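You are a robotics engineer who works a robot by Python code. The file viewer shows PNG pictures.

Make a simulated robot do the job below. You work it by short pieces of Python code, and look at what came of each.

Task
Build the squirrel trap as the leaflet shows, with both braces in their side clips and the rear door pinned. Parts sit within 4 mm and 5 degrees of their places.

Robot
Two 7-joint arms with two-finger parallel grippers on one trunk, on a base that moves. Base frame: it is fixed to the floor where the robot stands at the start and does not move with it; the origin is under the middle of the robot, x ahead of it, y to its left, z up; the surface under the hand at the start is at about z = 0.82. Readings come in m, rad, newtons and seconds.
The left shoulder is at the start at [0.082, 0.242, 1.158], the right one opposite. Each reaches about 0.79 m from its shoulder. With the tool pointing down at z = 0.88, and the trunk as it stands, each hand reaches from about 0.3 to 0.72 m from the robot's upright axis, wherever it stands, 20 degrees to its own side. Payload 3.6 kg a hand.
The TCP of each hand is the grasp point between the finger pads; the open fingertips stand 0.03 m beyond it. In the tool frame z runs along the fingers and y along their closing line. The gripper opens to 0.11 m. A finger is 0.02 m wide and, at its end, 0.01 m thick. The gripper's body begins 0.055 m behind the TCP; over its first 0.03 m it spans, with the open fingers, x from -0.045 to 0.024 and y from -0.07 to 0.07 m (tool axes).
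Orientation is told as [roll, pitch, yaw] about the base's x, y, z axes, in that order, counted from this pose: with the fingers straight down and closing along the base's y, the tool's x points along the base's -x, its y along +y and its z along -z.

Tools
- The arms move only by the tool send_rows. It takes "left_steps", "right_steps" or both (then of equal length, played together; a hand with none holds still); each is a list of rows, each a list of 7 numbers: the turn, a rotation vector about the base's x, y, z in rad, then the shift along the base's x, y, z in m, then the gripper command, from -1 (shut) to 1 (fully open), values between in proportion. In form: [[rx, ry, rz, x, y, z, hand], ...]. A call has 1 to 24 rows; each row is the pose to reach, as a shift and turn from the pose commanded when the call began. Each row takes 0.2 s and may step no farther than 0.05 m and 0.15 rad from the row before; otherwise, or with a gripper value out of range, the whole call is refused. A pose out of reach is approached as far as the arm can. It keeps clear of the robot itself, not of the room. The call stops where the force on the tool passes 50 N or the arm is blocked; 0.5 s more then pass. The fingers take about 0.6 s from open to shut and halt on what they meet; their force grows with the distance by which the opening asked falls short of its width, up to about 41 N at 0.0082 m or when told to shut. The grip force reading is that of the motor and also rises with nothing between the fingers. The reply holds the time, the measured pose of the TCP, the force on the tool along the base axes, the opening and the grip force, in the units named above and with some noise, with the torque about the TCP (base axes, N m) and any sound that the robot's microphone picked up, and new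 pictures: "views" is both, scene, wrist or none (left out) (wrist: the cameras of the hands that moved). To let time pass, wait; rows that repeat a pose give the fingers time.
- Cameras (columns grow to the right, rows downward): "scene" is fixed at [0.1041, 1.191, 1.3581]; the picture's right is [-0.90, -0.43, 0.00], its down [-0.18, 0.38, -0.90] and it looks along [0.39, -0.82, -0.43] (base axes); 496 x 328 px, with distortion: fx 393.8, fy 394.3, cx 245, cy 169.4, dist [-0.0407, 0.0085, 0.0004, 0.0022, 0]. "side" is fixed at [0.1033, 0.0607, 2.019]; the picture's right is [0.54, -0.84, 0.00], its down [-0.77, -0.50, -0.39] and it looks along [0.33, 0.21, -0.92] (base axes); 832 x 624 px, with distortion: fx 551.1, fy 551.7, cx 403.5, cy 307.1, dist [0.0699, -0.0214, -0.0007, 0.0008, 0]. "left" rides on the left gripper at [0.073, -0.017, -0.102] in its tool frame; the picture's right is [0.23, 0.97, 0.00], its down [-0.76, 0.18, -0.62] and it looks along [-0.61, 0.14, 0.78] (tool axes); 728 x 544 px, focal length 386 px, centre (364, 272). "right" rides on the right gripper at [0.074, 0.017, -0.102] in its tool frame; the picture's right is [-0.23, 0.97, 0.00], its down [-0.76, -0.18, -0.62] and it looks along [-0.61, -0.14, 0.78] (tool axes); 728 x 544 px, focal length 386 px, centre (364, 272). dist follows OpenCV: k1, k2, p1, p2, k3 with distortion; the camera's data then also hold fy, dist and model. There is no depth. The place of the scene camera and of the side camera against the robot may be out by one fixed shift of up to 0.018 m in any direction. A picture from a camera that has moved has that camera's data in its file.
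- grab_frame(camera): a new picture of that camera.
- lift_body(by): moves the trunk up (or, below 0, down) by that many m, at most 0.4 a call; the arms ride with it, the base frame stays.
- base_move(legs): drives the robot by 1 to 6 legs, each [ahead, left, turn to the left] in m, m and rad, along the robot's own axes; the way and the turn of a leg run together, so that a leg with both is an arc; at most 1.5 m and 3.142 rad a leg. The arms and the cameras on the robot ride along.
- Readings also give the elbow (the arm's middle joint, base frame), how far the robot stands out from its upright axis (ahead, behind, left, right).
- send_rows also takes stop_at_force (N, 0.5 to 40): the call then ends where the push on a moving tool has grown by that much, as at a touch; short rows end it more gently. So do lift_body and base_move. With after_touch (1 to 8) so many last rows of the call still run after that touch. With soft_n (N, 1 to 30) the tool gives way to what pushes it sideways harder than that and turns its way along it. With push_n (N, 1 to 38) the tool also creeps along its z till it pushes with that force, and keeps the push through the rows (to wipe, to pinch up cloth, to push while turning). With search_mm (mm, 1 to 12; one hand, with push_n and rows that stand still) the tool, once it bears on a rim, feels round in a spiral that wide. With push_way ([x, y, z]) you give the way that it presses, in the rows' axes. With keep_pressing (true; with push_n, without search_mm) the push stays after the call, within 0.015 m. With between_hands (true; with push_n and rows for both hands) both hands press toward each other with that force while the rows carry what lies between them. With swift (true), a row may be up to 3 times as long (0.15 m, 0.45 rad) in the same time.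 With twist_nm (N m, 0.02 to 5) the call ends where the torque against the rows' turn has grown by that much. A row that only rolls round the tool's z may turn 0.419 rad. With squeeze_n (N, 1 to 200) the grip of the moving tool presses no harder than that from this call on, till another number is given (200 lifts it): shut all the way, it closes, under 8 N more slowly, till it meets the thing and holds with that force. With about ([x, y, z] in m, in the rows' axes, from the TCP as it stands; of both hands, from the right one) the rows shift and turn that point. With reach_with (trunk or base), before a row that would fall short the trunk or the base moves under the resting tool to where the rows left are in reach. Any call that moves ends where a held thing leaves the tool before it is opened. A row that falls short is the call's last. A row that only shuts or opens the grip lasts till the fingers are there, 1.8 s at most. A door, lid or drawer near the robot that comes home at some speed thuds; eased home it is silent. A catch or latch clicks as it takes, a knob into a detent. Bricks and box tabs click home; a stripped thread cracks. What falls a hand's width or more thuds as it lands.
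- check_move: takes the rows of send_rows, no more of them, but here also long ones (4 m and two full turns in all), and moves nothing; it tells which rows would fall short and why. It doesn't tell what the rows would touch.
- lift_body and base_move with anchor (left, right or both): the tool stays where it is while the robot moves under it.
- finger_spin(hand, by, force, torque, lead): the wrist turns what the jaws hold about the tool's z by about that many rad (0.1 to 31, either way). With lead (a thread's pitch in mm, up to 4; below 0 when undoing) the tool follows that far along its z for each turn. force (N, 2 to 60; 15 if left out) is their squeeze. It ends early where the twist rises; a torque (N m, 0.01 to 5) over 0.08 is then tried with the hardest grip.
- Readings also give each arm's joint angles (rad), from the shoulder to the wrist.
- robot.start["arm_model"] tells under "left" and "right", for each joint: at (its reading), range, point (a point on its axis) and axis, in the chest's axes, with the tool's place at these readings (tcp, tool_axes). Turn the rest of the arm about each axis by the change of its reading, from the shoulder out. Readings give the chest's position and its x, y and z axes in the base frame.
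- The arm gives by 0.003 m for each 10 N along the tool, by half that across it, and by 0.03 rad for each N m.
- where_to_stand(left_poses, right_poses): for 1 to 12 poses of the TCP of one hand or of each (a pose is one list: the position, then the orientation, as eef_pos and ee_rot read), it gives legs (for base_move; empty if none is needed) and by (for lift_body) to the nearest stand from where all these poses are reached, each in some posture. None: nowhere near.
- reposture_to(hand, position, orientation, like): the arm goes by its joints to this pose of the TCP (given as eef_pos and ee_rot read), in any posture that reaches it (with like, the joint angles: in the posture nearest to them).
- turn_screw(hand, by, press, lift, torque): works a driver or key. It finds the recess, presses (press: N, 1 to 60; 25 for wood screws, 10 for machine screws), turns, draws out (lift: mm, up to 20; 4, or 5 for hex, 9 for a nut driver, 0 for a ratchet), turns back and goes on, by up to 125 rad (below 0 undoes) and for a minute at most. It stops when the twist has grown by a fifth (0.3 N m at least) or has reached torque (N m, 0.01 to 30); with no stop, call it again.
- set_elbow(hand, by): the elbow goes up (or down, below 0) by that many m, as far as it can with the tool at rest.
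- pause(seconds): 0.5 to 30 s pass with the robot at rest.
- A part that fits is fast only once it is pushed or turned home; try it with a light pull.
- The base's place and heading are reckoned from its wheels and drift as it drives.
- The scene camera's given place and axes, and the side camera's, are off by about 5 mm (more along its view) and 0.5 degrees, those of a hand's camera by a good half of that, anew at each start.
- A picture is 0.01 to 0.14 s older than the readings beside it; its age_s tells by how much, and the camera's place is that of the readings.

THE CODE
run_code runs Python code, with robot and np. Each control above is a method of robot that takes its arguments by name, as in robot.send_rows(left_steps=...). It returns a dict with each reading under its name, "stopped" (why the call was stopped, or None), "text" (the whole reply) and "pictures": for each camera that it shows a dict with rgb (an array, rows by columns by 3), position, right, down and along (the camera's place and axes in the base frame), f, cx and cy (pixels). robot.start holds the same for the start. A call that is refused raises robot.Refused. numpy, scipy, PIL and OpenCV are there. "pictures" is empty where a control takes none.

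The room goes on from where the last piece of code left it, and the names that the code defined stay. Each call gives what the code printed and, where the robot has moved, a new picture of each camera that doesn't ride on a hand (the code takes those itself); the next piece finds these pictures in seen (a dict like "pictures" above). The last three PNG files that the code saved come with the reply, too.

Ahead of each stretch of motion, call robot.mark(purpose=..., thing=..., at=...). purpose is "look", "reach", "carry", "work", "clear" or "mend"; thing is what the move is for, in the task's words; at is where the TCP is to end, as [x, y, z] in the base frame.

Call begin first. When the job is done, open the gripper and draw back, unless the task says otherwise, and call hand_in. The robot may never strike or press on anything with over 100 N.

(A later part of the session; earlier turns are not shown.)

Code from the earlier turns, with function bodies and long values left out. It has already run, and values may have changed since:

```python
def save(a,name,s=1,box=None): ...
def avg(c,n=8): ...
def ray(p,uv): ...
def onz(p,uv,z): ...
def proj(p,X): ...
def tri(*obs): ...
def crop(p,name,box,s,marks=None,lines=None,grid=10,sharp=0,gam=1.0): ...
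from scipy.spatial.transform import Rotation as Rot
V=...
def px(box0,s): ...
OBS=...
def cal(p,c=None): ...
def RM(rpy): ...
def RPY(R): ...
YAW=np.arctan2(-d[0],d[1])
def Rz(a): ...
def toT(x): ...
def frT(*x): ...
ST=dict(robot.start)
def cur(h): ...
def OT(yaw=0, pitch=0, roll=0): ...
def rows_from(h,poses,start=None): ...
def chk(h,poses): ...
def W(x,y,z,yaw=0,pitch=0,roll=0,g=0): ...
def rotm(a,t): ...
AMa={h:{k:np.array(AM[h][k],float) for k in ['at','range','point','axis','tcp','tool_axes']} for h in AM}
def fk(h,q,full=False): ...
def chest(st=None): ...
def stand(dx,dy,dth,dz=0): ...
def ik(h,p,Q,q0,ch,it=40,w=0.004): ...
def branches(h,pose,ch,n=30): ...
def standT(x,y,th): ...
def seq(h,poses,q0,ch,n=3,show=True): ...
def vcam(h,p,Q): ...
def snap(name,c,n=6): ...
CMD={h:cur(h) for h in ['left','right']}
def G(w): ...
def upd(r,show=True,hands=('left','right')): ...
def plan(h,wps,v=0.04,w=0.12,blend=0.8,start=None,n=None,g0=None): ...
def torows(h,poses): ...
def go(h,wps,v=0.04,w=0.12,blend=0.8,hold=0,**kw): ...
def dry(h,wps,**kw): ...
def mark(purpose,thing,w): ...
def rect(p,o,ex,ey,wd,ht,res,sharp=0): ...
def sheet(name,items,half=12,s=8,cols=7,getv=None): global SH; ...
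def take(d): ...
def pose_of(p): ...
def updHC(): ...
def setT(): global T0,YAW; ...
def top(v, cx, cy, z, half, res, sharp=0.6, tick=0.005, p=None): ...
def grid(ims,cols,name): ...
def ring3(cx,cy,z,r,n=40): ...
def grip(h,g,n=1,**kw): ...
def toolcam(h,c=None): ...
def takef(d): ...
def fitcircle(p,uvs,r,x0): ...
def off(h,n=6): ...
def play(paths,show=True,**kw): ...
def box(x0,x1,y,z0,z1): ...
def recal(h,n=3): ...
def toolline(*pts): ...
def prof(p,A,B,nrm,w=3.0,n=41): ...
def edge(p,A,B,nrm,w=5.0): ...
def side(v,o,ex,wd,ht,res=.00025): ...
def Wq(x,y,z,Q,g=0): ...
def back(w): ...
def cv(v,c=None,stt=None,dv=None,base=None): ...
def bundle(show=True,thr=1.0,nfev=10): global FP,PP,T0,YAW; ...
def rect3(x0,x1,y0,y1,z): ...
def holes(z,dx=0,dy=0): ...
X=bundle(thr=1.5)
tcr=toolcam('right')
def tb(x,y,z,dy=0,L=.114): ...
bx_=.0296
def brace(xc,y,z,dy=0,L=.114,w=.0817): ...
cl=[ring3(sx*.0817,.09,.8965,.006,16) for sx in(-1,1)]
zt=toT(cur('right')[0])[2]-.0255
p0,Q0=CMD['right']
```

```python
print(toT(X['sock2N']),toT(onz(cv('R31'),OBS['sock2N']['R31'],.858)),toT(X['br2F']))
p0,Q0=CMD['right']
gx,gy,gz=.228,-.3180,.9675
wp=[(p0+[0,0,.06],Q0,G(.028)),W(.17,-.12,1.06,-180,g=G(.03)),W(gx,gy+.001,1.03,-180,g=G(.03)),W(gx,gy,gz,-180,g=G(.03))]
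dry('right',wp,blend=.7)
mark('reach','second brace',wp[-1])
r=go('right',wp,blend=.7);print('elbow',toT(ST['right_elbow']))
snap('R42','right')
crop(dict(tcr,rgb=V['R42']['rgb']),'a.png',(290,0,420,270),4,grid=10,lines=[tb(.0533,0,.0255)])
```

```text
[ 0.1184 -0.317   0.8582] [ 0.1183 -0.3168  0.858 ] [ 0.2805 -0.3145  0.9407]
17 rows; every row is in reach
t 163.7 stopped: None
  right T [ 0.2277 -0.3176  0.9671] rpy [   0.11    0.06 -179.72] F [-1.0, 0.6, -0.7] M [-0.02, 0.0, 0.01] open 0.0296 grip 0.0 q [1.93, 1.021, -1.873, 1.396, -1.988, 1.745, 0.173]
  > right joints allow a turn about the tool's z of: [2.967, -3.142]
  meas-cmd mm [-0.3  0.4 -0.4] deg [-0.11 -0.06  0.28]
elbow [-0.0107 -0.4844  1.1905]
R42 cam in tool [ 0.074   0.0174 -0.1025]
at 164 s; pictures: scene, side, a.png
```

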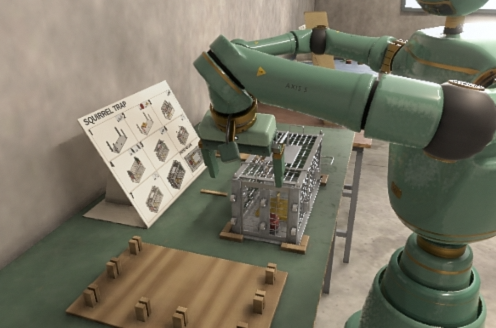

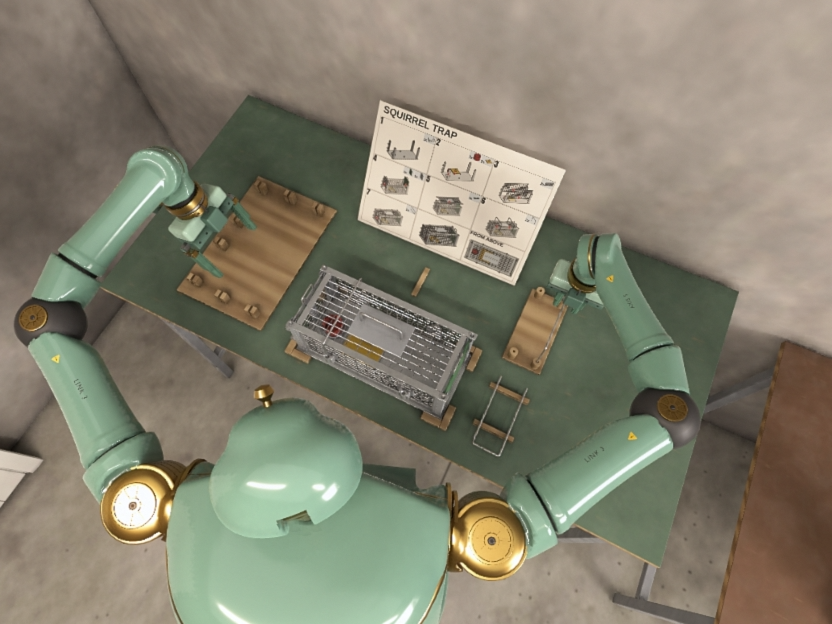

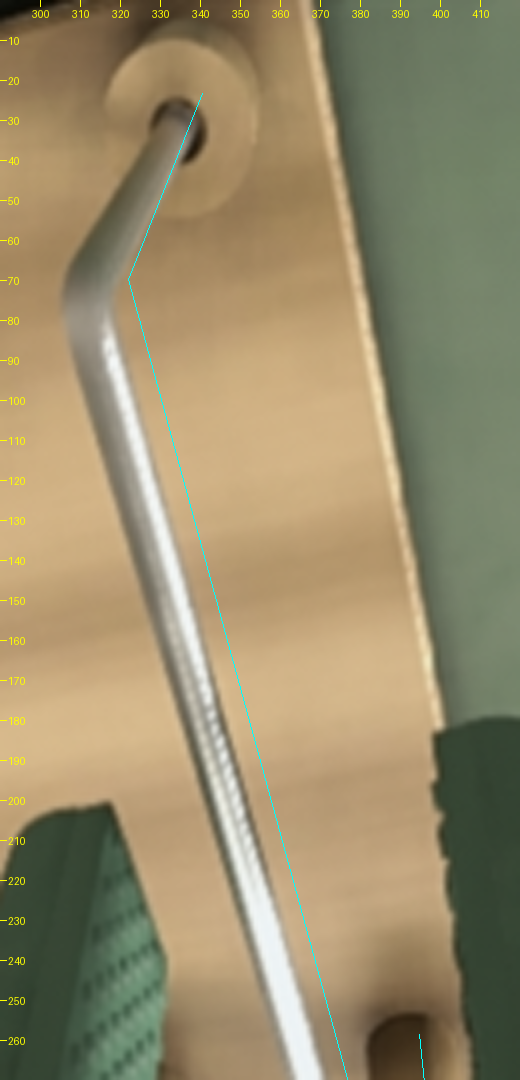

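```python
gy=-.3170
r=play({'right':[W(gx,gy,gz,-180.15,g=G(.016)),W(gx,gy,gz,-180.15,g=-1),W(gx,gy,gz,-180.15,g=-1),W(gx,gy,gz,-180.15,g=-1)]})
mark('carry','second brace',W(.029,-.09,.999))
bx_=.0297
wp=[W(gx,gy,1.06,-180.15,g=-1),W(.215,-.2,1.135,-180.15,g=-1),W(.15,-.09,1.142,-180.15,g=-1),W(bx_,-.09,1.14,-180.15,g=-1),W(bx_,-.09,1.116,-180.15,g=-1)]
dry('right',wp,blend=.6)
if .001<ST['right_opening']<.006:
    r=go('right',wp,v=.035,blend=.6);print('elbow',toT(ST['right_elbow']))
    snap('R43','right');snap('L43','left');snap('S43','side')
    cl=[ring3(sx*.0817,-.09,.8965,.006,16) for sx in(-1,1)]
    grid([np.array(crop(cv('R43'),None,(290,0,400,110),7,grid=10,lines=[brace(0,-.09,1.0905)]+cl[1:])),np.array(crop(dict(tcr,rgb=V['R43']['rgb']),None,(290,0,400,110),7,grid=10,lines=[tb(.0533,0,.0255)]))],2,'a.png')
    crop(cv('S43'),'b.png',(380,310,460,400),11,grid=10,sharp=.6,lines=[brace(0,-.09,1.0905)]+cl[:1])
```

```text
t 164.7 stopped: None
  right T [ 0.2283 -0.317   0.9671] rpy [  0.17   0.11 179.76] F [0.1, -0.8, 2.5] M [0.01, 0.01, 0.04] open 0.0022 grip 40.9 q [1.929, 1.018, -1.873, 1.395, -1.988, 1.745, 0.182]
  > right joints allow a turn about the tool's z of: [2.967, -3.142]
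  meas-cmd mm [ 0.3 -0.  -0.4] deg [-0.17 -0.11 -0.09]
15 rows; every row is in reach
t 168.5 stopped: None
  right T [ 0.0289 -0.0897  1.1164] rpy [ -0.23   0.06 179.59] F [0.9, 0.0, -0.8] M [0.0, 0.0, -0.02] open 0.0022 grip 41.4 q [2.115, 0.634, -1.562, 1.887, -1.92, 2.087, 0.934]
  > right joints allow a turn about the tool's z of: [2.443, -3.84]
  meas-cmd mm [-0.8  0.3  0.4] deg [ 0.23 -0.06 -0.26]
elbow [ 0.0215 -0.3766  1.2627]
R43 cam in tool [ 0.0734  0.0164 -0.1021]
L43 cam in tool [ 0.0749 -0.0162 -0.1019]
at 169 s; pictures: scene, side, a.png, b.png
```

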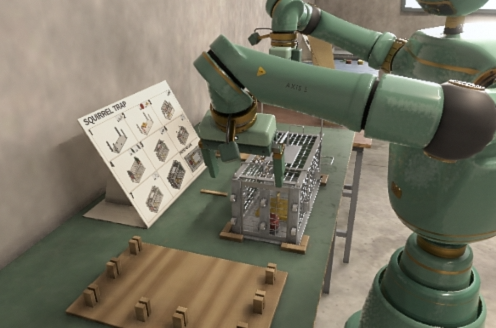

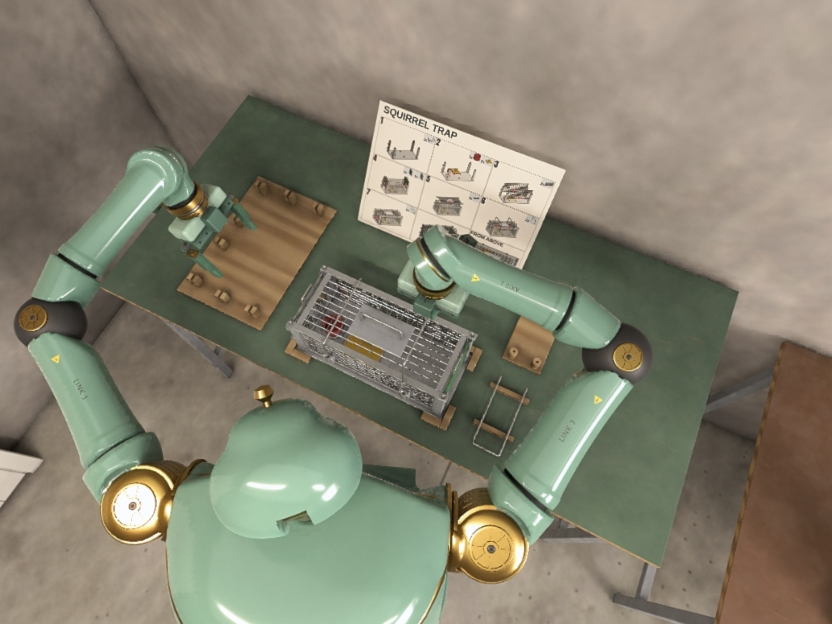

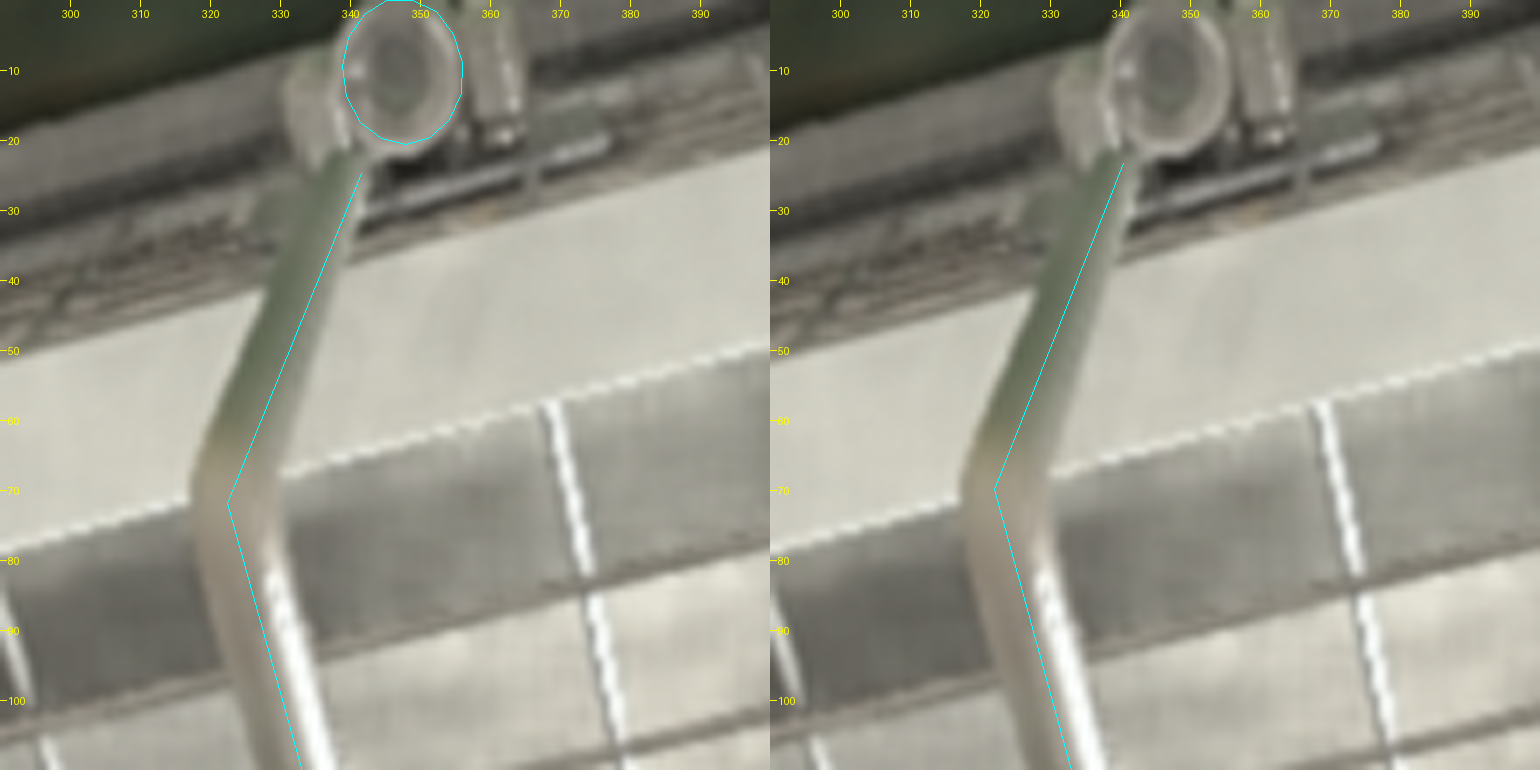

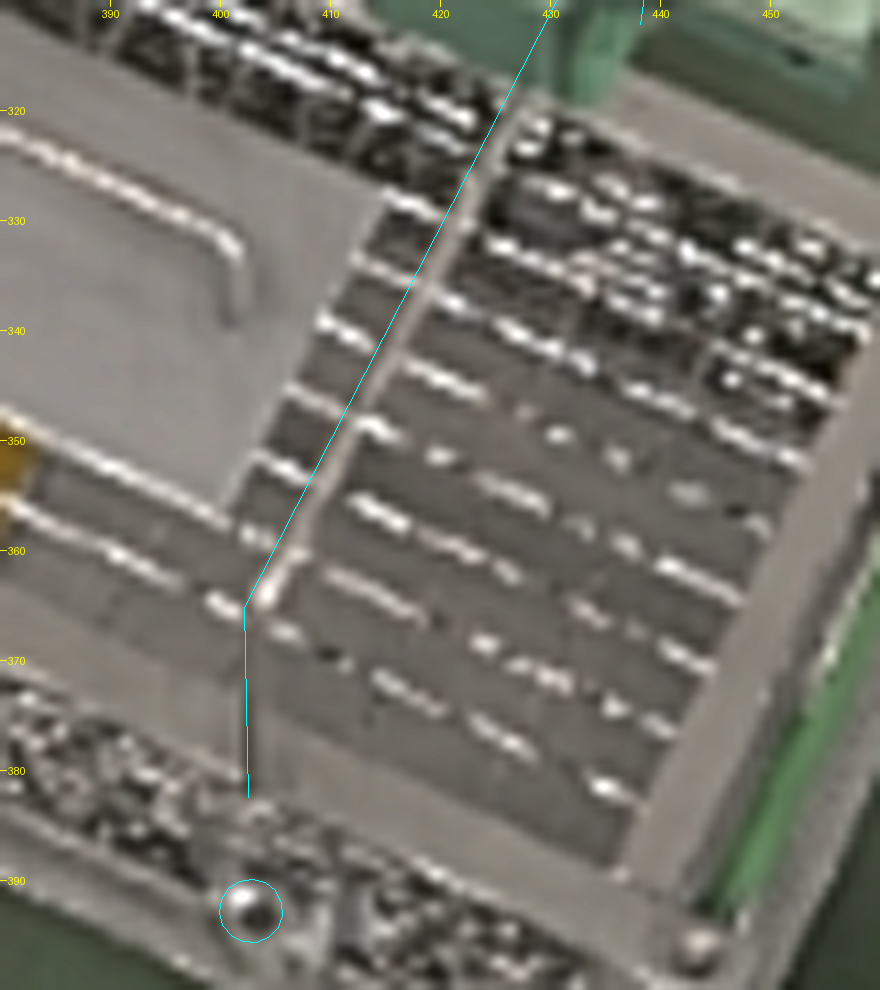

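```python
r=go('right',[W(.0294,-.0900,.994,-180.0,g=-1)],v=.007,stop_at_force=5)
snap('R44','right');snap('S44','side')
crop(cv('R44'),'a.png',(260,0,440,240),4,grid=10,lines=cl[1:])
crop(cv('S44'),'b.png',(380,340,440,405),12,grid=10,sharp=.6)
```

```text
t 174.3 stopped: stopped in row 19 (right hand): the force on the tool changed by as much as was asked; the commanded pose now lies on the row's line, as far along as the tool got
  right T [ 0.0278 -0.0906  0.9983] rpy [  -0.23    0.   -179.72] F [-0.2, -0.1, -0.1] M [0.0, -0.01, 0.04] open 0.0022 grip 41.7 q [1.868, 0.665, -1.63, 2.002, -2.07, 1.873, 1.094]
  > right joints allow a turn about the tool's z of: [2.443, -4.189]
  > stopped in row 19 (right hand): the force on the tool changed by as much as was asked; the commanded pose now lies on the row's line, as far along as the tool got
  meas-cmd mm [-1.6 -0.6  0. ] deg [0.23 0.   0.28]
R44 cam in tool [ 0.0734  0.016  -0.1031]
at 174 s; pictures: scene, side, a.png, b.png
```

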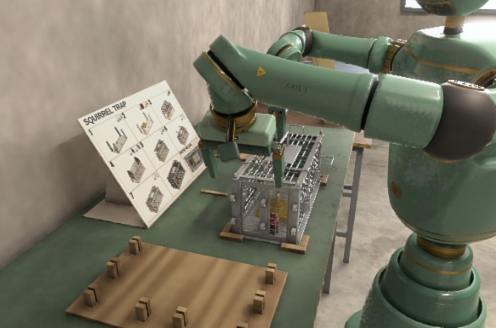

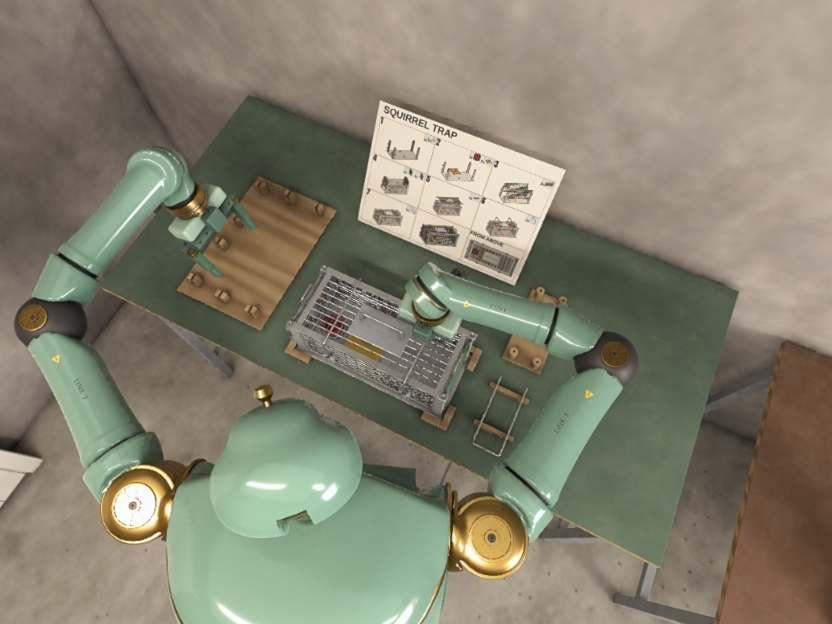

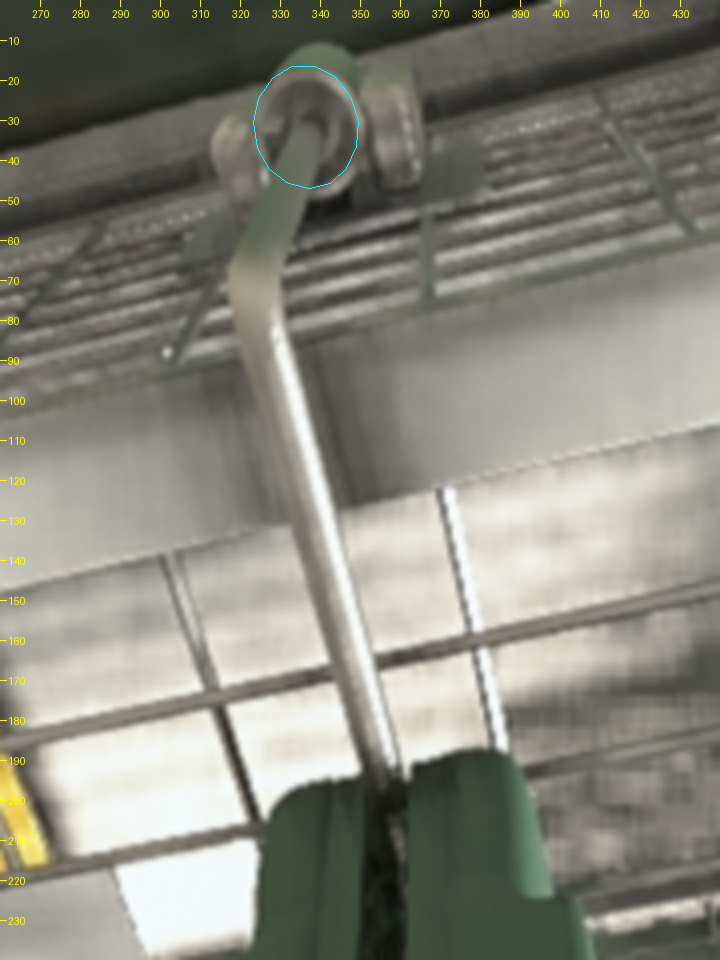

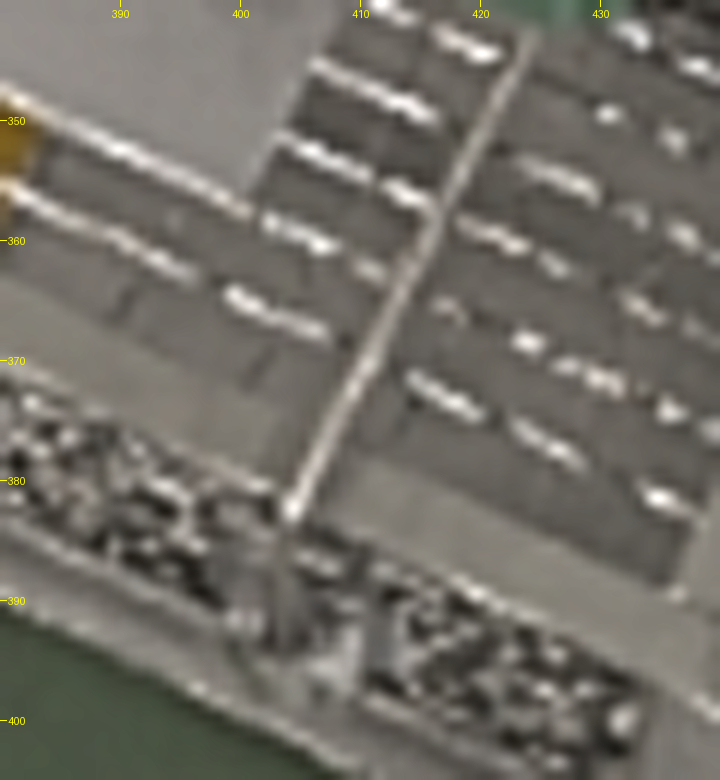

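```python
def Rx_(d): return Rot.from_euler('x',np.radians(d)).as_matrix()
def pinposes(phi,opt,roll=90):
    Qp=RM(np.radians([0,-(90-phi),0]))
    if opt=='B': Qp=Qp@Rz(np.pi)
    z=Qp[:,2]; gp=np.array([-.083,-.29,.8385])       # point on the legs that lies 0.018 beyond the TCP
    tp=gp-.018*z; Qi=Rx_(roll)@Qp; zi=Qi[:,2]
    ti=np.array([-.088,.185,.896])-.018*zi
    return [Wq(*(tp+[-.05,0,.07]),Qp),Wq(*tp,Qp),Wq(*(tp+[-.02,0,.06]),Qp),Wq(-.25,-.15,.93,Rx_(roll/3)@Qp),Wq(-.28,.05,.91,Rx_(roll*2/3)@Qp),Wq(*(ti+[-.16,0,0]),Qi),Wq(*ti,Qi)]
def evalseq(poses,ch,q0):
    q=np.array(q0);prev=None;m_=9;e_=0;s6=9;trav=0
    for i,(p,Q,g) in enumerate(poses):
        if prev is not None:
            rv=Rot.from_matrix(Q@prev[1].T).as_rotvec()
            for s in np.linspace(0,1,4)[1:]:
                qn,e,m,el=ik('right',prev[0]+(p-prev[0])*s,Rot.from_rotvec(rv*s).as_matrix()@prev[1],q,ch,it=10)
                trav+=np.abs(qn-q).max();q=qn;m_=min(m_,m);e_=max(e_,e);s6=min(s6,abs(q[5]))
        prev=(p,Q)
    return e_,m_,s6,trav
qR=np.array(ST['right_joint angles'])
def standT(x,y,th):
    cp,cR=chest(); bx,by,bh=ST['robot x, y, heading']; d=np.radians(th)-bh; B=np.array([bx,by,0])
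    return Rz(d)@(cp-B)+frT(x,y,0),Rz(d)@cR
import itertools,time
t0=time.time()
for phi,opt,st in itertools.product([25,45],'AB',[(-.68,-.12,28),(-.70,0,10),(-.72,.1,0)]):
    ch=standT(*st); ps=pinposes(phi,opt)
    out=[]
    rng=np.random.default_rng(1); lo,hi=AMa['right']['range'].T
    for q0 in [[1.0,.5,-1.2,1.9,a,b,c] for a,b in[(-1.5,1.2),(1.5,-1.2),(0,1),(0,-1)] for c in(-2,0,2)]:
        q,e,m,el=ik('right',ps[0][0],ps[0][1],q0,ch)
        if e<.002 and not any(np.abs(q-o[0]).max()<.6 for o in out): out.append((q,evalseq(ps,ch,q)))
    print(phi,opt,st)
    for q,ev in out:
        if ev[0]<.01: print('    ',q.round(2),np.round(ev,2))
print(time.time()-t0)
```

```text
25 A (-0.68, -0.12, 28)
25 A (-0.7, 0, 10)
     [ 0.29  0.84 -0.38  2.14  0.34 -1.13  1.2 ] [0.   0.   0.33 2.97]
     [ 1.33  1.2  -1.7   2.14  2.72  1.16 -1.76] [0.   0.05 1.   3.06]
     [ 0.89  1.18 -1.19  2.14  0.24 -1.14  1.8 ] [0.   0.   0.33 3.06]
25 A (-0.72, 0.1, 0)
     [ 0.89  1.02 -1.    1.82  0.39 -0.74  1.28] [0.   0.08 0.16 3.08]
     [ 1.83  0.99 -2.25  1.82  2.78  0.73 -1.33] [0.   0.1  0.62 2.95]
     [ 0.48  0.66 -0.29  1.82  0.64 -0.92  0.61] [0.   0.08 0.16 3.24]
25 B (-0.68, -0.12, 28)
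25 B (-0.7, 0, 10)
     [ 0.76  1.15 -1.02  2.14  0.25 -1.14 -1.42] [0.   0.05 0.93 2.97]
     [ 1.4   1.19 -1.79  2.14  2.71  1.16  1.41] [0.   0.05 0.61 3.06]
25 B (-0.72, 0.1, 0)
     [ 0.77  0.98 -0.84  1.82  0.44 -0.76 -1.99] [0.   0.22 0.53 3.29]
     [ 1.28  1.09 -1.52  1.82  0.23 -0.71 -1.5 ] [0.   0.22 0.53 3.15]
     [ 1.84  0.99 -2.27  1.82  2.77  0.74  1.82] [0.   0.1  0.21 3.07]
45 A (-0.68, -0.12, 28)
45 A (-0.7, 0, 10)
     [ 0.71  1.01 -0.69  2.09  0.94 -1.46  1.32] [0.   0.05 0.07 3.  ]
45 A (-0.72, 0.1, 0)
     [ 1.28  1.01 -1.3   1.74  1.06 -1.01  1.05] [0.   0.26 0.08 3.07]
     [ 0.79  0.77 -0.54  1.74  1.05 -1.36  0.79] [0.   0.26 0.08 3.07]
45 B (-0.68, -0.12, 28)
45 B (-0.7, 0, 10)
     [ 0.96  1.12 -1.01  2.09  0.93 -1.35 -1.7 ] [0.   0.05 0.45 3.2 ]
     [ 0.44  0.05  0.19  2.09  2.62  1.94 -0.74] [0.   0.   0.08 4.57]
45 B (-0.72, 0.1, 0)
     [ 1.13  0.98 -1.08  1.74  1.07 -1.09 -2.15] [0.   0.27 0.08 3.08]
19.89935541152954
at 174 s; pictures: none, as the robot has not moved
```

```python
t0=time.time();res=[]
for phi,opt,roll,st in itertools.product([20,35],'A',[90,-90],[(-.72,.1,0),(-.76,.1,10),(-.72,.2,0),(-.78,.15,0),(-.74,.2,10),(-.76,.05,20)]):
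    ch=standT(*st); ps=pinposes(phi,opt,roll); out=[]
    for q0 in [[a,1.0,b,1.7,c,d,e] for a,b in[(.7,-.7),(1.6,-1.9)] for c,d,e in[(.4,-.8,1.3),(-2.6,.8,-1.5),(2.6,.8,-1.4)]]:
        q,e,m,el=ik('right',ps[0][0],ps[0][1],q0,ch)
        if e<.002 and not any(np.abs(q-o).max()<.6 for o in out):
            out.append(q); res.append((phi,opt,roll,st,q,evalseq(ps,ch,q)))
for x in sorted([x for x in res if x[5][0]<.003],key=lambda x:-min(x[5][1],x[5][2]*.6))[:16]: print(x[:4],x[4].round(2),np.round(x[5],2))
print(time.time()-t0)
```

```text
(20, 'A', 90, (-0.72, 0.1, 0)) [ 1.56  1.06 -1.94  1.81  2.66  0.75 -1.42] [0.   0.23 0.65 3.04]
(20, 'A', 90, (-0.76, 0.1, 10)) [ 1.42  1.26 -1.79  1.81  2.66  0.71 -1.42] [0.   0.22 0.63 3.06]
(20, 'A', 90, (-0.78, 0.15, 0)) [ 1.66  0.94 -2.06  1.47  2.61  0.49 -1.1 ] [0.   0.29 0.32 3.31]
(20, 'A', 90, (-0.72, 0.2, 0)) [ 1.52  1.18 -1.88  1.6   2.53  0.39 -1.13] [0.   0.24 0.31 3.12]
(20, 'A', 90, (-0.74, 0.2, 10)) [ 1.08  1.42 -1.41  1.66  2.51  0.36 -1.15] [0.   0.18 0.34 3.16]
(35, 'A', -90, (-0.74, 0.2, 10)) [ 0.73  1.37 -0.82  1.65  0.97 -0.52  0.78] [0.   0.12 0.41 4.42]
(35, 'A', -90, (-0.74, 0.2, 10)) [ 1.53  1.41 -1.76  1.65  0.8  -0.39  1.04] [0.   0.12 0.24 4.72]
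(20, 'A', 90, (-0.74, 0.2, 10)) [ 1.17  1.42 -1.52  1.66 -0.47 -0.37  2.22] [0.   0.18 0.19 4.11]
(20, 'A', -90, (-0.74, 0.2, 10)) [ 1.17  1.42 -1.52  1.66 -0.47 -0.37  2.22] [0.   0.16 0.19 4.11]
(20, 'A', 90, (-0.76, 0.1, 10)) [ 1.27  1.27 -1.6   1.81 -0.09 -0.69  2.  ] [0.   0.11 0.21 3.37]
(20, 'A', 90, (-0.76, 0.1, 10)) [ 0.5   1.11 -0.61  1.81  0.18 -0.64  1.36] [0.   0.11 0.21 3.14]
(20, 'A', 90, (-0.76, 0.05, 20)) [ 1.29  1.45 -1.72  2.   -0.09 -0.91  2.2 ] [0.   0.1  0.32 3.33]
(20, 'A', 90, (-0.76, 0.05, 20)) [ 0.26  1.38 -0.58  2.   -0.03 -0.85  1.93] [0.   0.1  0.32 3.04]
(20, 'A', 90, (-0.76, 0.05, 20)) [ 1.41  1.45 -1.86  2.    2.56  0.92 -1.41] [0.   0.1  0.83 2.98]
(20, 'A', 90, (-0.76, 0.05, 20)) [ 0.75  1.45 -1.14  2.    2.6   0.89 -1.51] [0.   0.1  0.8  3.13]
(35, 'A', 90, (-0.76, 0.05, 20)) [ 1.46  1.47 -1.73  1.99  0.51 -0.84  1.68] [0.   0.09 0.17 3.46]
20.754327535629272
at 174 s; pictures: none, as the robot has not moved
```

```python
ch=standT(-.72,.1,0)
for opt,q0 in [('A',[1.56,1.06,-1.94,1.81,2.66,.75,-1.42]),('A',[1.3,1.06,-1.6,1.82,.2,-.74,1.8]),('B',[1.28,1.09,-1.52,1.82,.23,-.71,-1.5])]:
    ps=pinposes(22,opt); print(opt)
    q1,_,_,_=ik('right',ps[0][0],ps[0][1],q0,ch,it=100)
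    seq('right',ps,q1,ch)
    qs,_,_,_=ik('right',*W(.03,-.09,1.07,-180)[:2],qR,chest())
    for s in np.linspace(0,1,7):
        P_,Q_,pts,_=fk('right',qs+(q1-qs)*s,True); print('      ',toT(ch[1]@P_+ch[0]).round(2),(Rz(-YAW)@ch[1]@Q_[:,2]).round(2),toT(ch[1]@pts[3]+ch[0]).round(2))
```

```text
A
[-0.15 -0.29  0.92] [ -0. -68.   0.] q [ 1.75  1.02 -2.17  1.82  2.68  0.76 -1.32] err 0.000 m 0.19 el [-0.53 -0.42  1.15]
[-0.1  -0.29  0.85] [ -0. -68.   0.] q [ 1.48  0.82 -2.01  1.44  2.53  0.64 -1.13] err 0.000 m 0.33 el [-0.48 -0.39  1.09]
[-0.12 -0.29  0.91] [ -0. -68.   0.] q [ 1.73  0.92 -2.18  1.68  2.68  0.71 -1.23] err 0.000 m 0.19 el [-0.5  -0.41  1.14]
[-0.25 -0.15  0.93] [ 57. -53. -51.] q [ 1.47  1.05 -1.94  2.28  2.48  1.12 -1.12] err 0.000 m 0.23 el [-0.54 -0.43  1.1 ]
[-0.28  0.05  0.91] [ 78. -28. -65.] q [ 0.98  0.5  -1.64  2.15  2.14  1.44 -0.99] err 0.000 m 0.36 el [-0.49 -0.3   0.96]
[-0.26  0.18  0.9 ] [ 90.  -0. -68.] q [ 0.77  0.1  -1.53  1.71  1.87  1.23 -0.4 ] err 0.000 m 0.50 el [-0.5  -0.18  0.9 ]
[-0.1   0.18  0.9 ] [ 90.  -0. -68.] q [ 1.05 -0.07 -1.48  1.11  2.03  0.84  0.06] err 0.000 m 0.33 el [-0.43 -0.13  0.97]
       [-0.3  -0.1   1.07] [-0. -0. -1.] [-0.44 -0.35  1.24]
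       [-0.39 -0.05  1.08] [-0.56  0.4  -0.73] [-0.45 -0.36  1.22]
       [-0.4  -0.02  1.16] [-0.66  0.75 -0.08] [-0.46 -0.38  1.2 ]
       [-0.32 -0.03  1.22] [-0.21  0.84  0.5 ] [-0.48 -0.39  1.19]
       [-0.19 -0.11  1.19] [0.49 0.62 0.61] [-0.49 -0.4   1.17]
       [-0.12 -0.21  1.07] [0.94 0.25 0.22] [-0.51 -0.41  1.16]
       [-0.15 -0.29  0.92] [ 0.93  0.   -0.37] [-0.53 -0.43  1.14]
A
[-0.15 -0.29  0.92] [ -0. -68.   0.] q [ 1.23  1.09 -1.49  1.82  0.1  -0.7   1.73] err 0.000 m 0.70 el [-0.56 -0.43  1.08]
[-0.1  -0.29  0.85] [ -0. -68.   0.] q [ 1.08  0.86 -1.37  1.44 -0.11 -0.52  1.73] err 0.000 m 1.07 el [-0.52 -0.39  1.03]
[-0.12 -0.29  0.91] [ -0. -68.   0.] q [ 1.15  0.99 -1.37  1.68  0.14 -0.64  1.6 ] err 0.000 m 0.84 el [-0.54 -0.41  1.06]
[-0.25 -0.15  0.93] [ 57. -53. -51.] q [ 0.71  1.02 -1.07  2.28  0.07 -0.99  2.09] err 0.000 m 0.23 el [-0.6  -0.41  1.01]
[-0.28  0.05  0.91] [ 78. -28. -65.] q [ 0.37  0.35 -1.01  2.15 -0.3  -1.01  2.24] err 0.000 m 0.36 el [-0.61 -0.24  0.87]
[-0.26  0.18  0.9 ] [ 90.  -0. -68.] q [ 0.14 -0.15 -0.87  1.71 -0.96 -0.46  2.6 ] err 0.000 m 0.25 el [-0.66 -0.08  0.86]
[-0.1   0.18  0.9 ] [ 90.  -0. -68.] q [ 0.56 -0.36 -0.59  1.12 -1.17 -0.19  2.77] err 0.001 m 0.04 el [-0.53 -0.04  0.91]
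       [-0.3  -0.1   1.07] [-0. -0. -1.] [-0.44 -0.35  1.24]
       [-0.3  -0.05  1.04] [-0.06  0.4  -0.92] [-0.45 -0.37  1.2 ]
       [-0.28 -0.02  1.05] [-0.01  0.74 -0.67] [-0.47 -0.38  1.17]
       [-0.23 -0.02  1.05] [ 0.22  0.9  -0.37] [-0.48 -0.4   1.14]
       [-0.18 -0.07  1.04] [ 0.57  0.8  -0.18] [-0.51 -0.41  1.12]
       [-0.14 -0.17  0.99] [ 0.87  0.46 -0.19] [-0.53 -0.42  1.1 ]
       [-0.15 -0.29  0.92] [ 0.93  0.   -0.37] [-0.56 -0.43  1.08]
B
[-0.15 -0.29  0.92] [   0.   68. -180.] q [ 1.18  1.08 -1.43  1.82  0.12 -0.7  -1.46] err 0.000 m 0.70 el [-0.56 -0.43  1.07]
[-0.1  -0.29  0.85] [   0.   68. -180.] q [ 1.07  0.86 -1.35  1.44 -0.11 -0.52 -1.43] err 0.000 m 1.07 el [-0.53 -0.39  1.03]
[-0.12 -0.29  0.91] [   0.   68. -180.] q [ 1.16  0.99 -1.37  1.68  0.13 -0.64 -1.54] err 0.000 m 0.84 el [-0.54 -0.41  1.06]
[-0.25 -0.15  0.93] [-57.  53. 129.] q [ 0.8   1.04 -1.18  2.28  0.05 -1.   -0.98] err 0.000 m 0.23 el [-0.59 -0.42  1.02]
[-0.28  0.05  0.91] [-78.  28. 115.] q [ 0.61  0.46 -1.26  2.15 -0.28 -1.19 -0.58] err 0.000 m 0.36 el [-0.56 -0.28  0.9 ]
[-0.26  0.18  0.9 ] [-90.   0. 112.] q [ 0.65  0.09 -1.4   1.71 -0.69 -1.09  0.14] err 0.000 m 0.49 el [-0.53 -0.17  0.89]
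[-0.1   0.18  0.9 ] [-90.   0. 112.] q [ 1.04 -0.07 -1.47  1.11 -0.69 -0.83  0.48] err 0.000 m 0.33 el [-0.43 -0.13  0.96]
       [-0.3  -0.1   1.07] [-0. -0. -1.] [-0.44 -0.35  1.24]
       [-0.3  -0.05  1.05] [-0.07  0.41 -0.91] [-0.45 -0.37  1.2 ]
       [-0.28 -0.02  1.05] [-0.01  0.75 -0.66] [-0.47 -0.38  1.17]
       [-0.24 -0.02  1.06] [ 0.22  0.91 -0.35] [-0.48 -0.4   1.14]
       [-0.18 -0.07  1.05] [ 0.58  0.8  -0.15] [-0.51 -0.41  1.11]
       [-0.14 -0.17  1.  ] [ 0.87  0.46 -0.17] [-0.53 -0.42  1.09]
       [-0.15 -0.29  0.92] [ 0.93 -0.   -0.37] [-0.56 -0.43  1.08]
at 174 s; pictures: none, as the robot has not moved
```

```python
a=np.array(crop(cv('S44'),None,(0,300,600,624),2,grid=0,lines=[ring3(-.71,.1,0.02,.33),ring3(-.429,-.118,0.02,.33)]))
b=np.array(crop(cv('S14'),None,(0,300,600,624),2,grid=0,lines=[ring3(-.71,.1,0.02,.33)]))
grid([a,b],1,'a.png')
grid([top(v,-.03,-.29,z,.14,.0004,tick=.01) for v,z in [('R0',.8385),('R1',.8385)]],2,'b.png')
crop(cv('R33'),'c.png',(0,0,400,400),2,grid=0,lines=[ring3(-.71,.1,0.02,.33)])
print(toT(onz(cv('R0'),(150,65),.82)),toT(onz(cv('R0'),(295,5),.82)),toT(onz(cv('L18'),(272,120),.82)),toT(onz(cv('L18'),(258,300),.82)))
print([toT(X[n]) for n in ['pinA','pinB','pinC1','pinC2','eRFlo','eRNlo']])
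```

```text
[-0.1557 -0.4741  0.82  ] [-0.1503 -0.3155  0.82  ] [-0.1476 -0.0645  0.82  ] [-0.1478 -0.3112  0.82  ]
[array([ 0.0605, -0.2606,  0.8386]), array([ 0.0604, -0.3196,  0.8401]), array([-0.0989, -0.2608,  0.8389]), array([-0.0991, -0.3193,  0.8386]), array([0.0702, 0.1847, 0.8665]), array([-0.0698,  0.1867,  0.868 ])]
at 174 s; pictures: a.png, b.png, c.png
```

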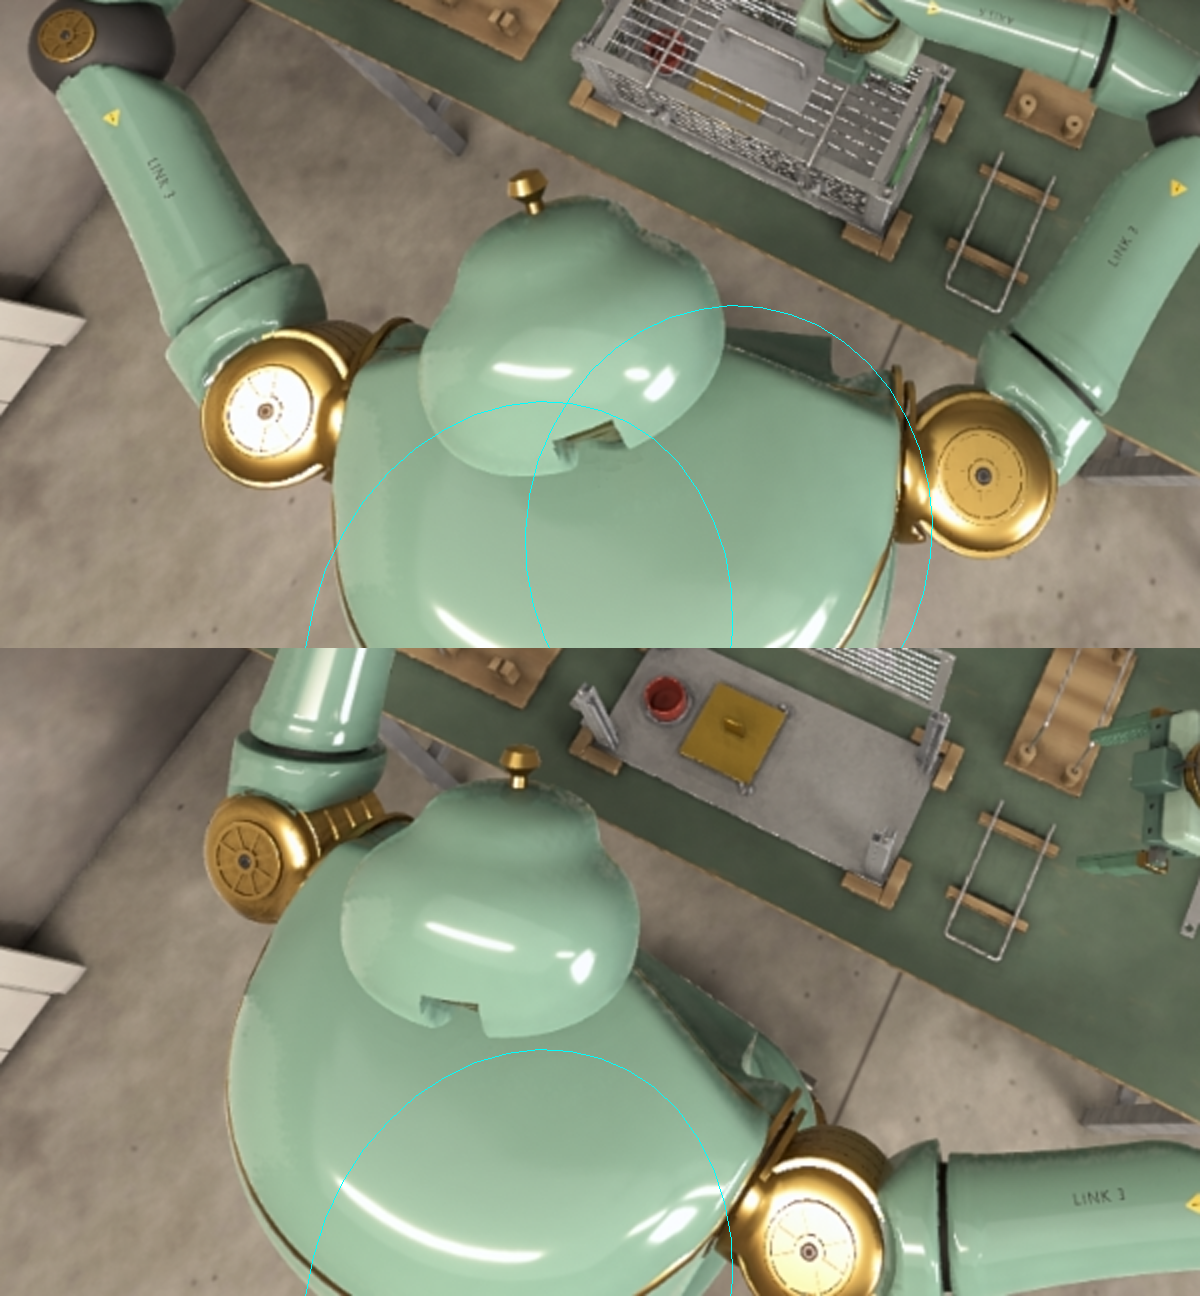

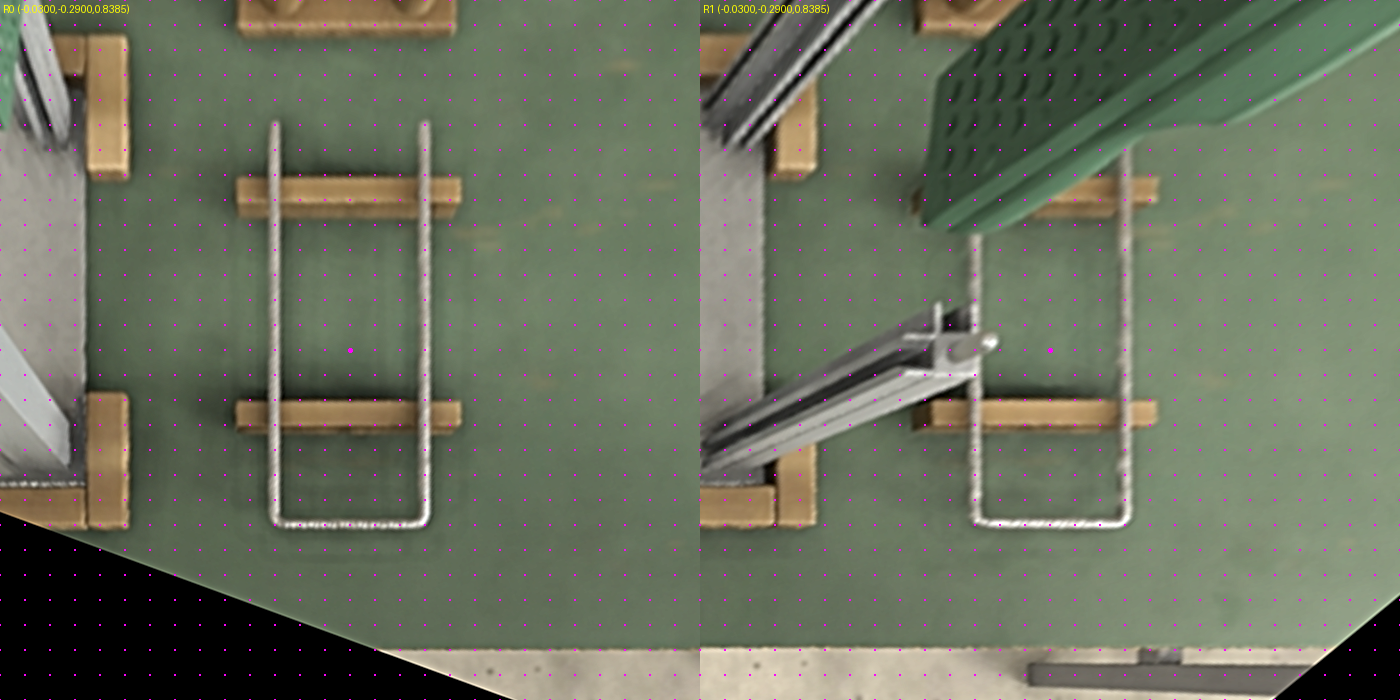

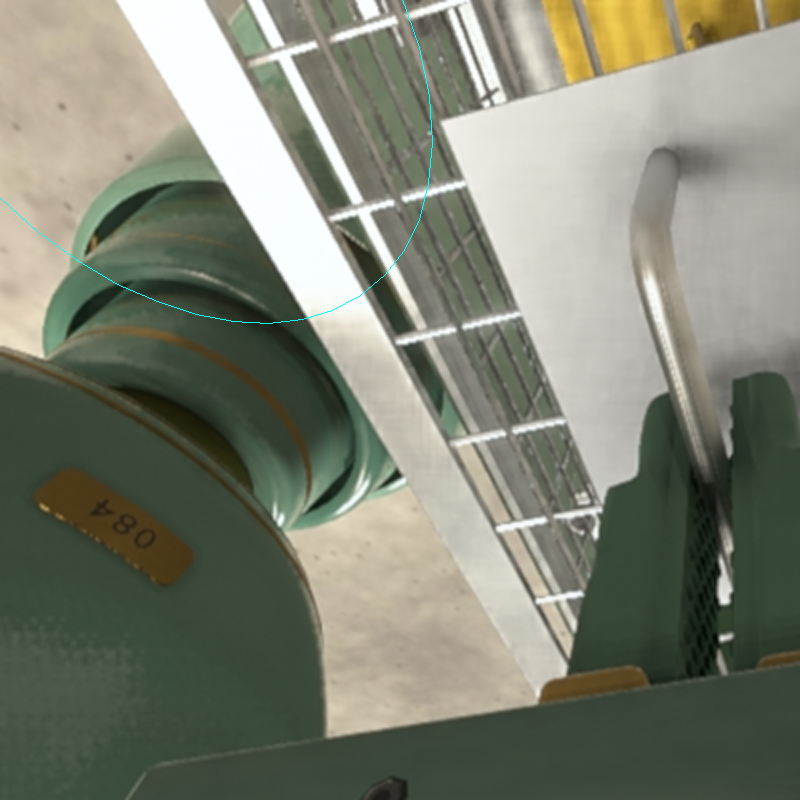

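```python
import inspect
p0,Q0=CMD['right']; pt=toT(p0); print(pt)
up=W(pt[0],pt[1],1.07,-180,0,0,G(.088))
mark('clear','front brace',up)
play({'right':[(p0+[0,0,.001],Q0,G(.028))]*2})
go('right',[(p0+[0,0,.03],Q0,G(.03)),(p0+[0,0,.072],Q0,G(.088))],v=.025)
snap('s_fb','side'); snap('r_fb','right'); snap('l_fb','left')
save(V['r_fb']['rgb'],'a.png'); save(V['l_fb']['rgb'],'b.png')
```

```text
[ 0.0294 -0.09    0.9983]
t 174.8 stopped: None
  right T [ 0.0293 -0.0912  0.9991] rpy [  -0.23    0.   -179.72] F [0.0, 0.4, -0.7] M [0.01, 0.0, 0.0] open 0.0287 grip 0.0 q [1.868, 0.667, -1.63, 2.002, -2.068, 1.873, 1.089]
  > right joints allow a turn about the tool's z of: [2.443, -4.189]
  meas-cmd mm [-0.1 -1.2 -0.2] deg [0.23 0.   0.28]
t 176.2 stopped: None
  right T [ 0.0287 -0.0892  1.0708] rpy [  -0.29    0.11 -179.84] F [-0.2, -0.1, 0.2] M [-0.01, -0.03, -0.01] open 0.0874 grip 0.0 q [2.014, 0.651, -1.576, 1.95, -1.972, 2.002, 1.002]
  > right joints allow a turn about the tool's z of: [2.443, -4.014]
  meas-cmd mm [-0.7  0.8  0.5] deg [ 0.29 -0.11  0.17]
r_fb cam in tool [ 0.0741  0.0175 -0.101 ]
l_fb cam in tool [ 0.075  -0.0162 -0.1018]
at 176 s; pictures: scene, side, a.png, b.png
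```

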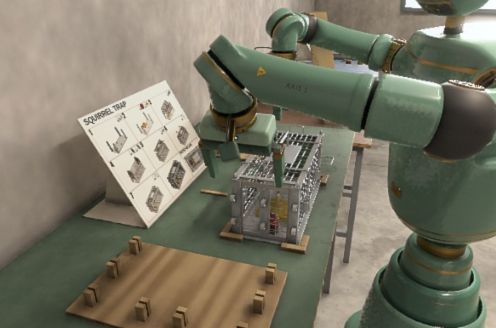

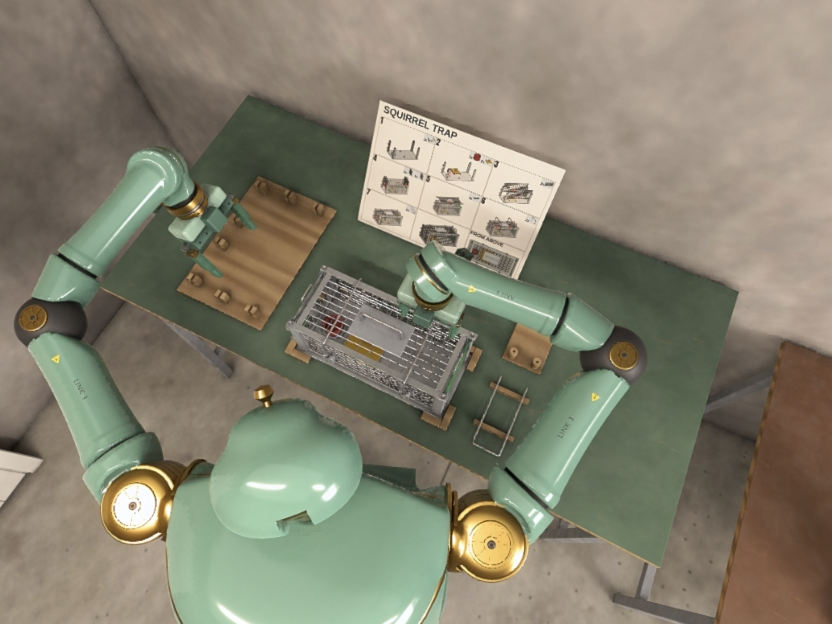

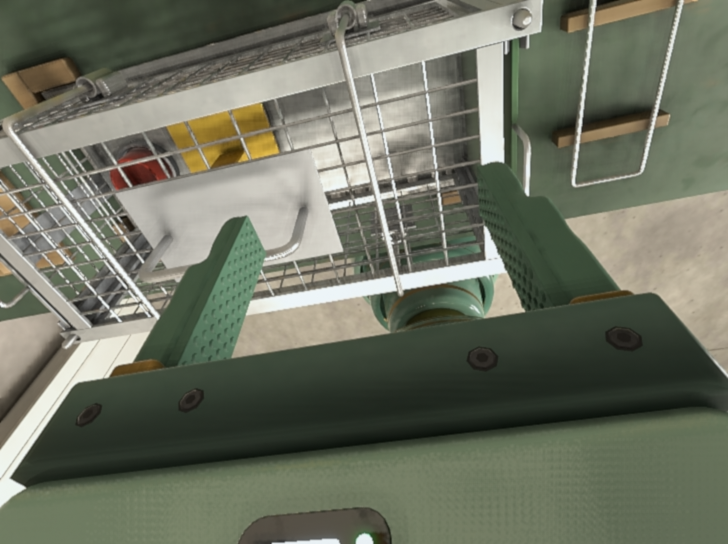

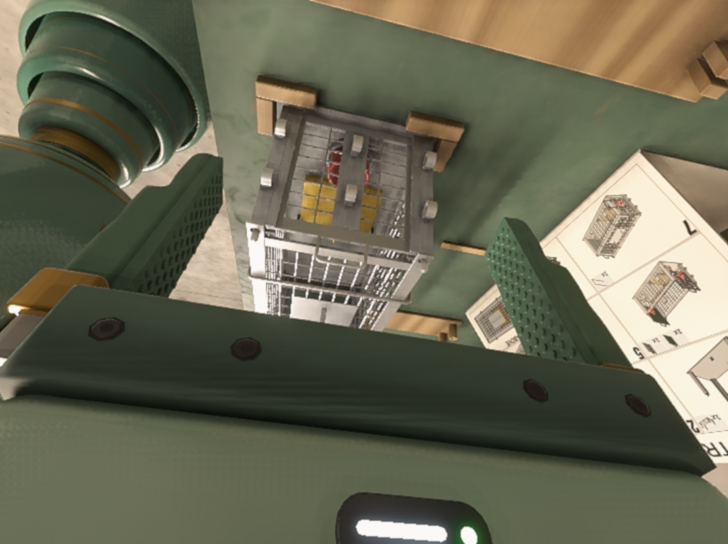

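```python
L=[[frT(-.0817,y,.90),frT(-.0817,y,.971),frT(.0817,y,.971),frT(.0817,y,.90)] for y in(-.09,.09)]
crop(cv('r_fb'),'a.png',(0,0,500,380),2.4,lines=[np.array(l) for l in L],grid=0)
crop(cv('s_fb'),'b.png',(270,240,560,470),4,grid=0)
crop(cv('l_fb'),'c.png',(220,60,480,330),4,grid=0,marks=[frT(x,.185,z) for x in(-.07,0,.07) for z in(.866,.926)])
print(ST['robot x, y, heading'],toT(np.r_[ST['robot x, y, heading'][:2],0]))
```

```text
[-0.0133, 0.1391, 0.494] [-0.4293 -0.1153  0.    ]
at 176 s; pictures: a.png, b.png, c.png
```

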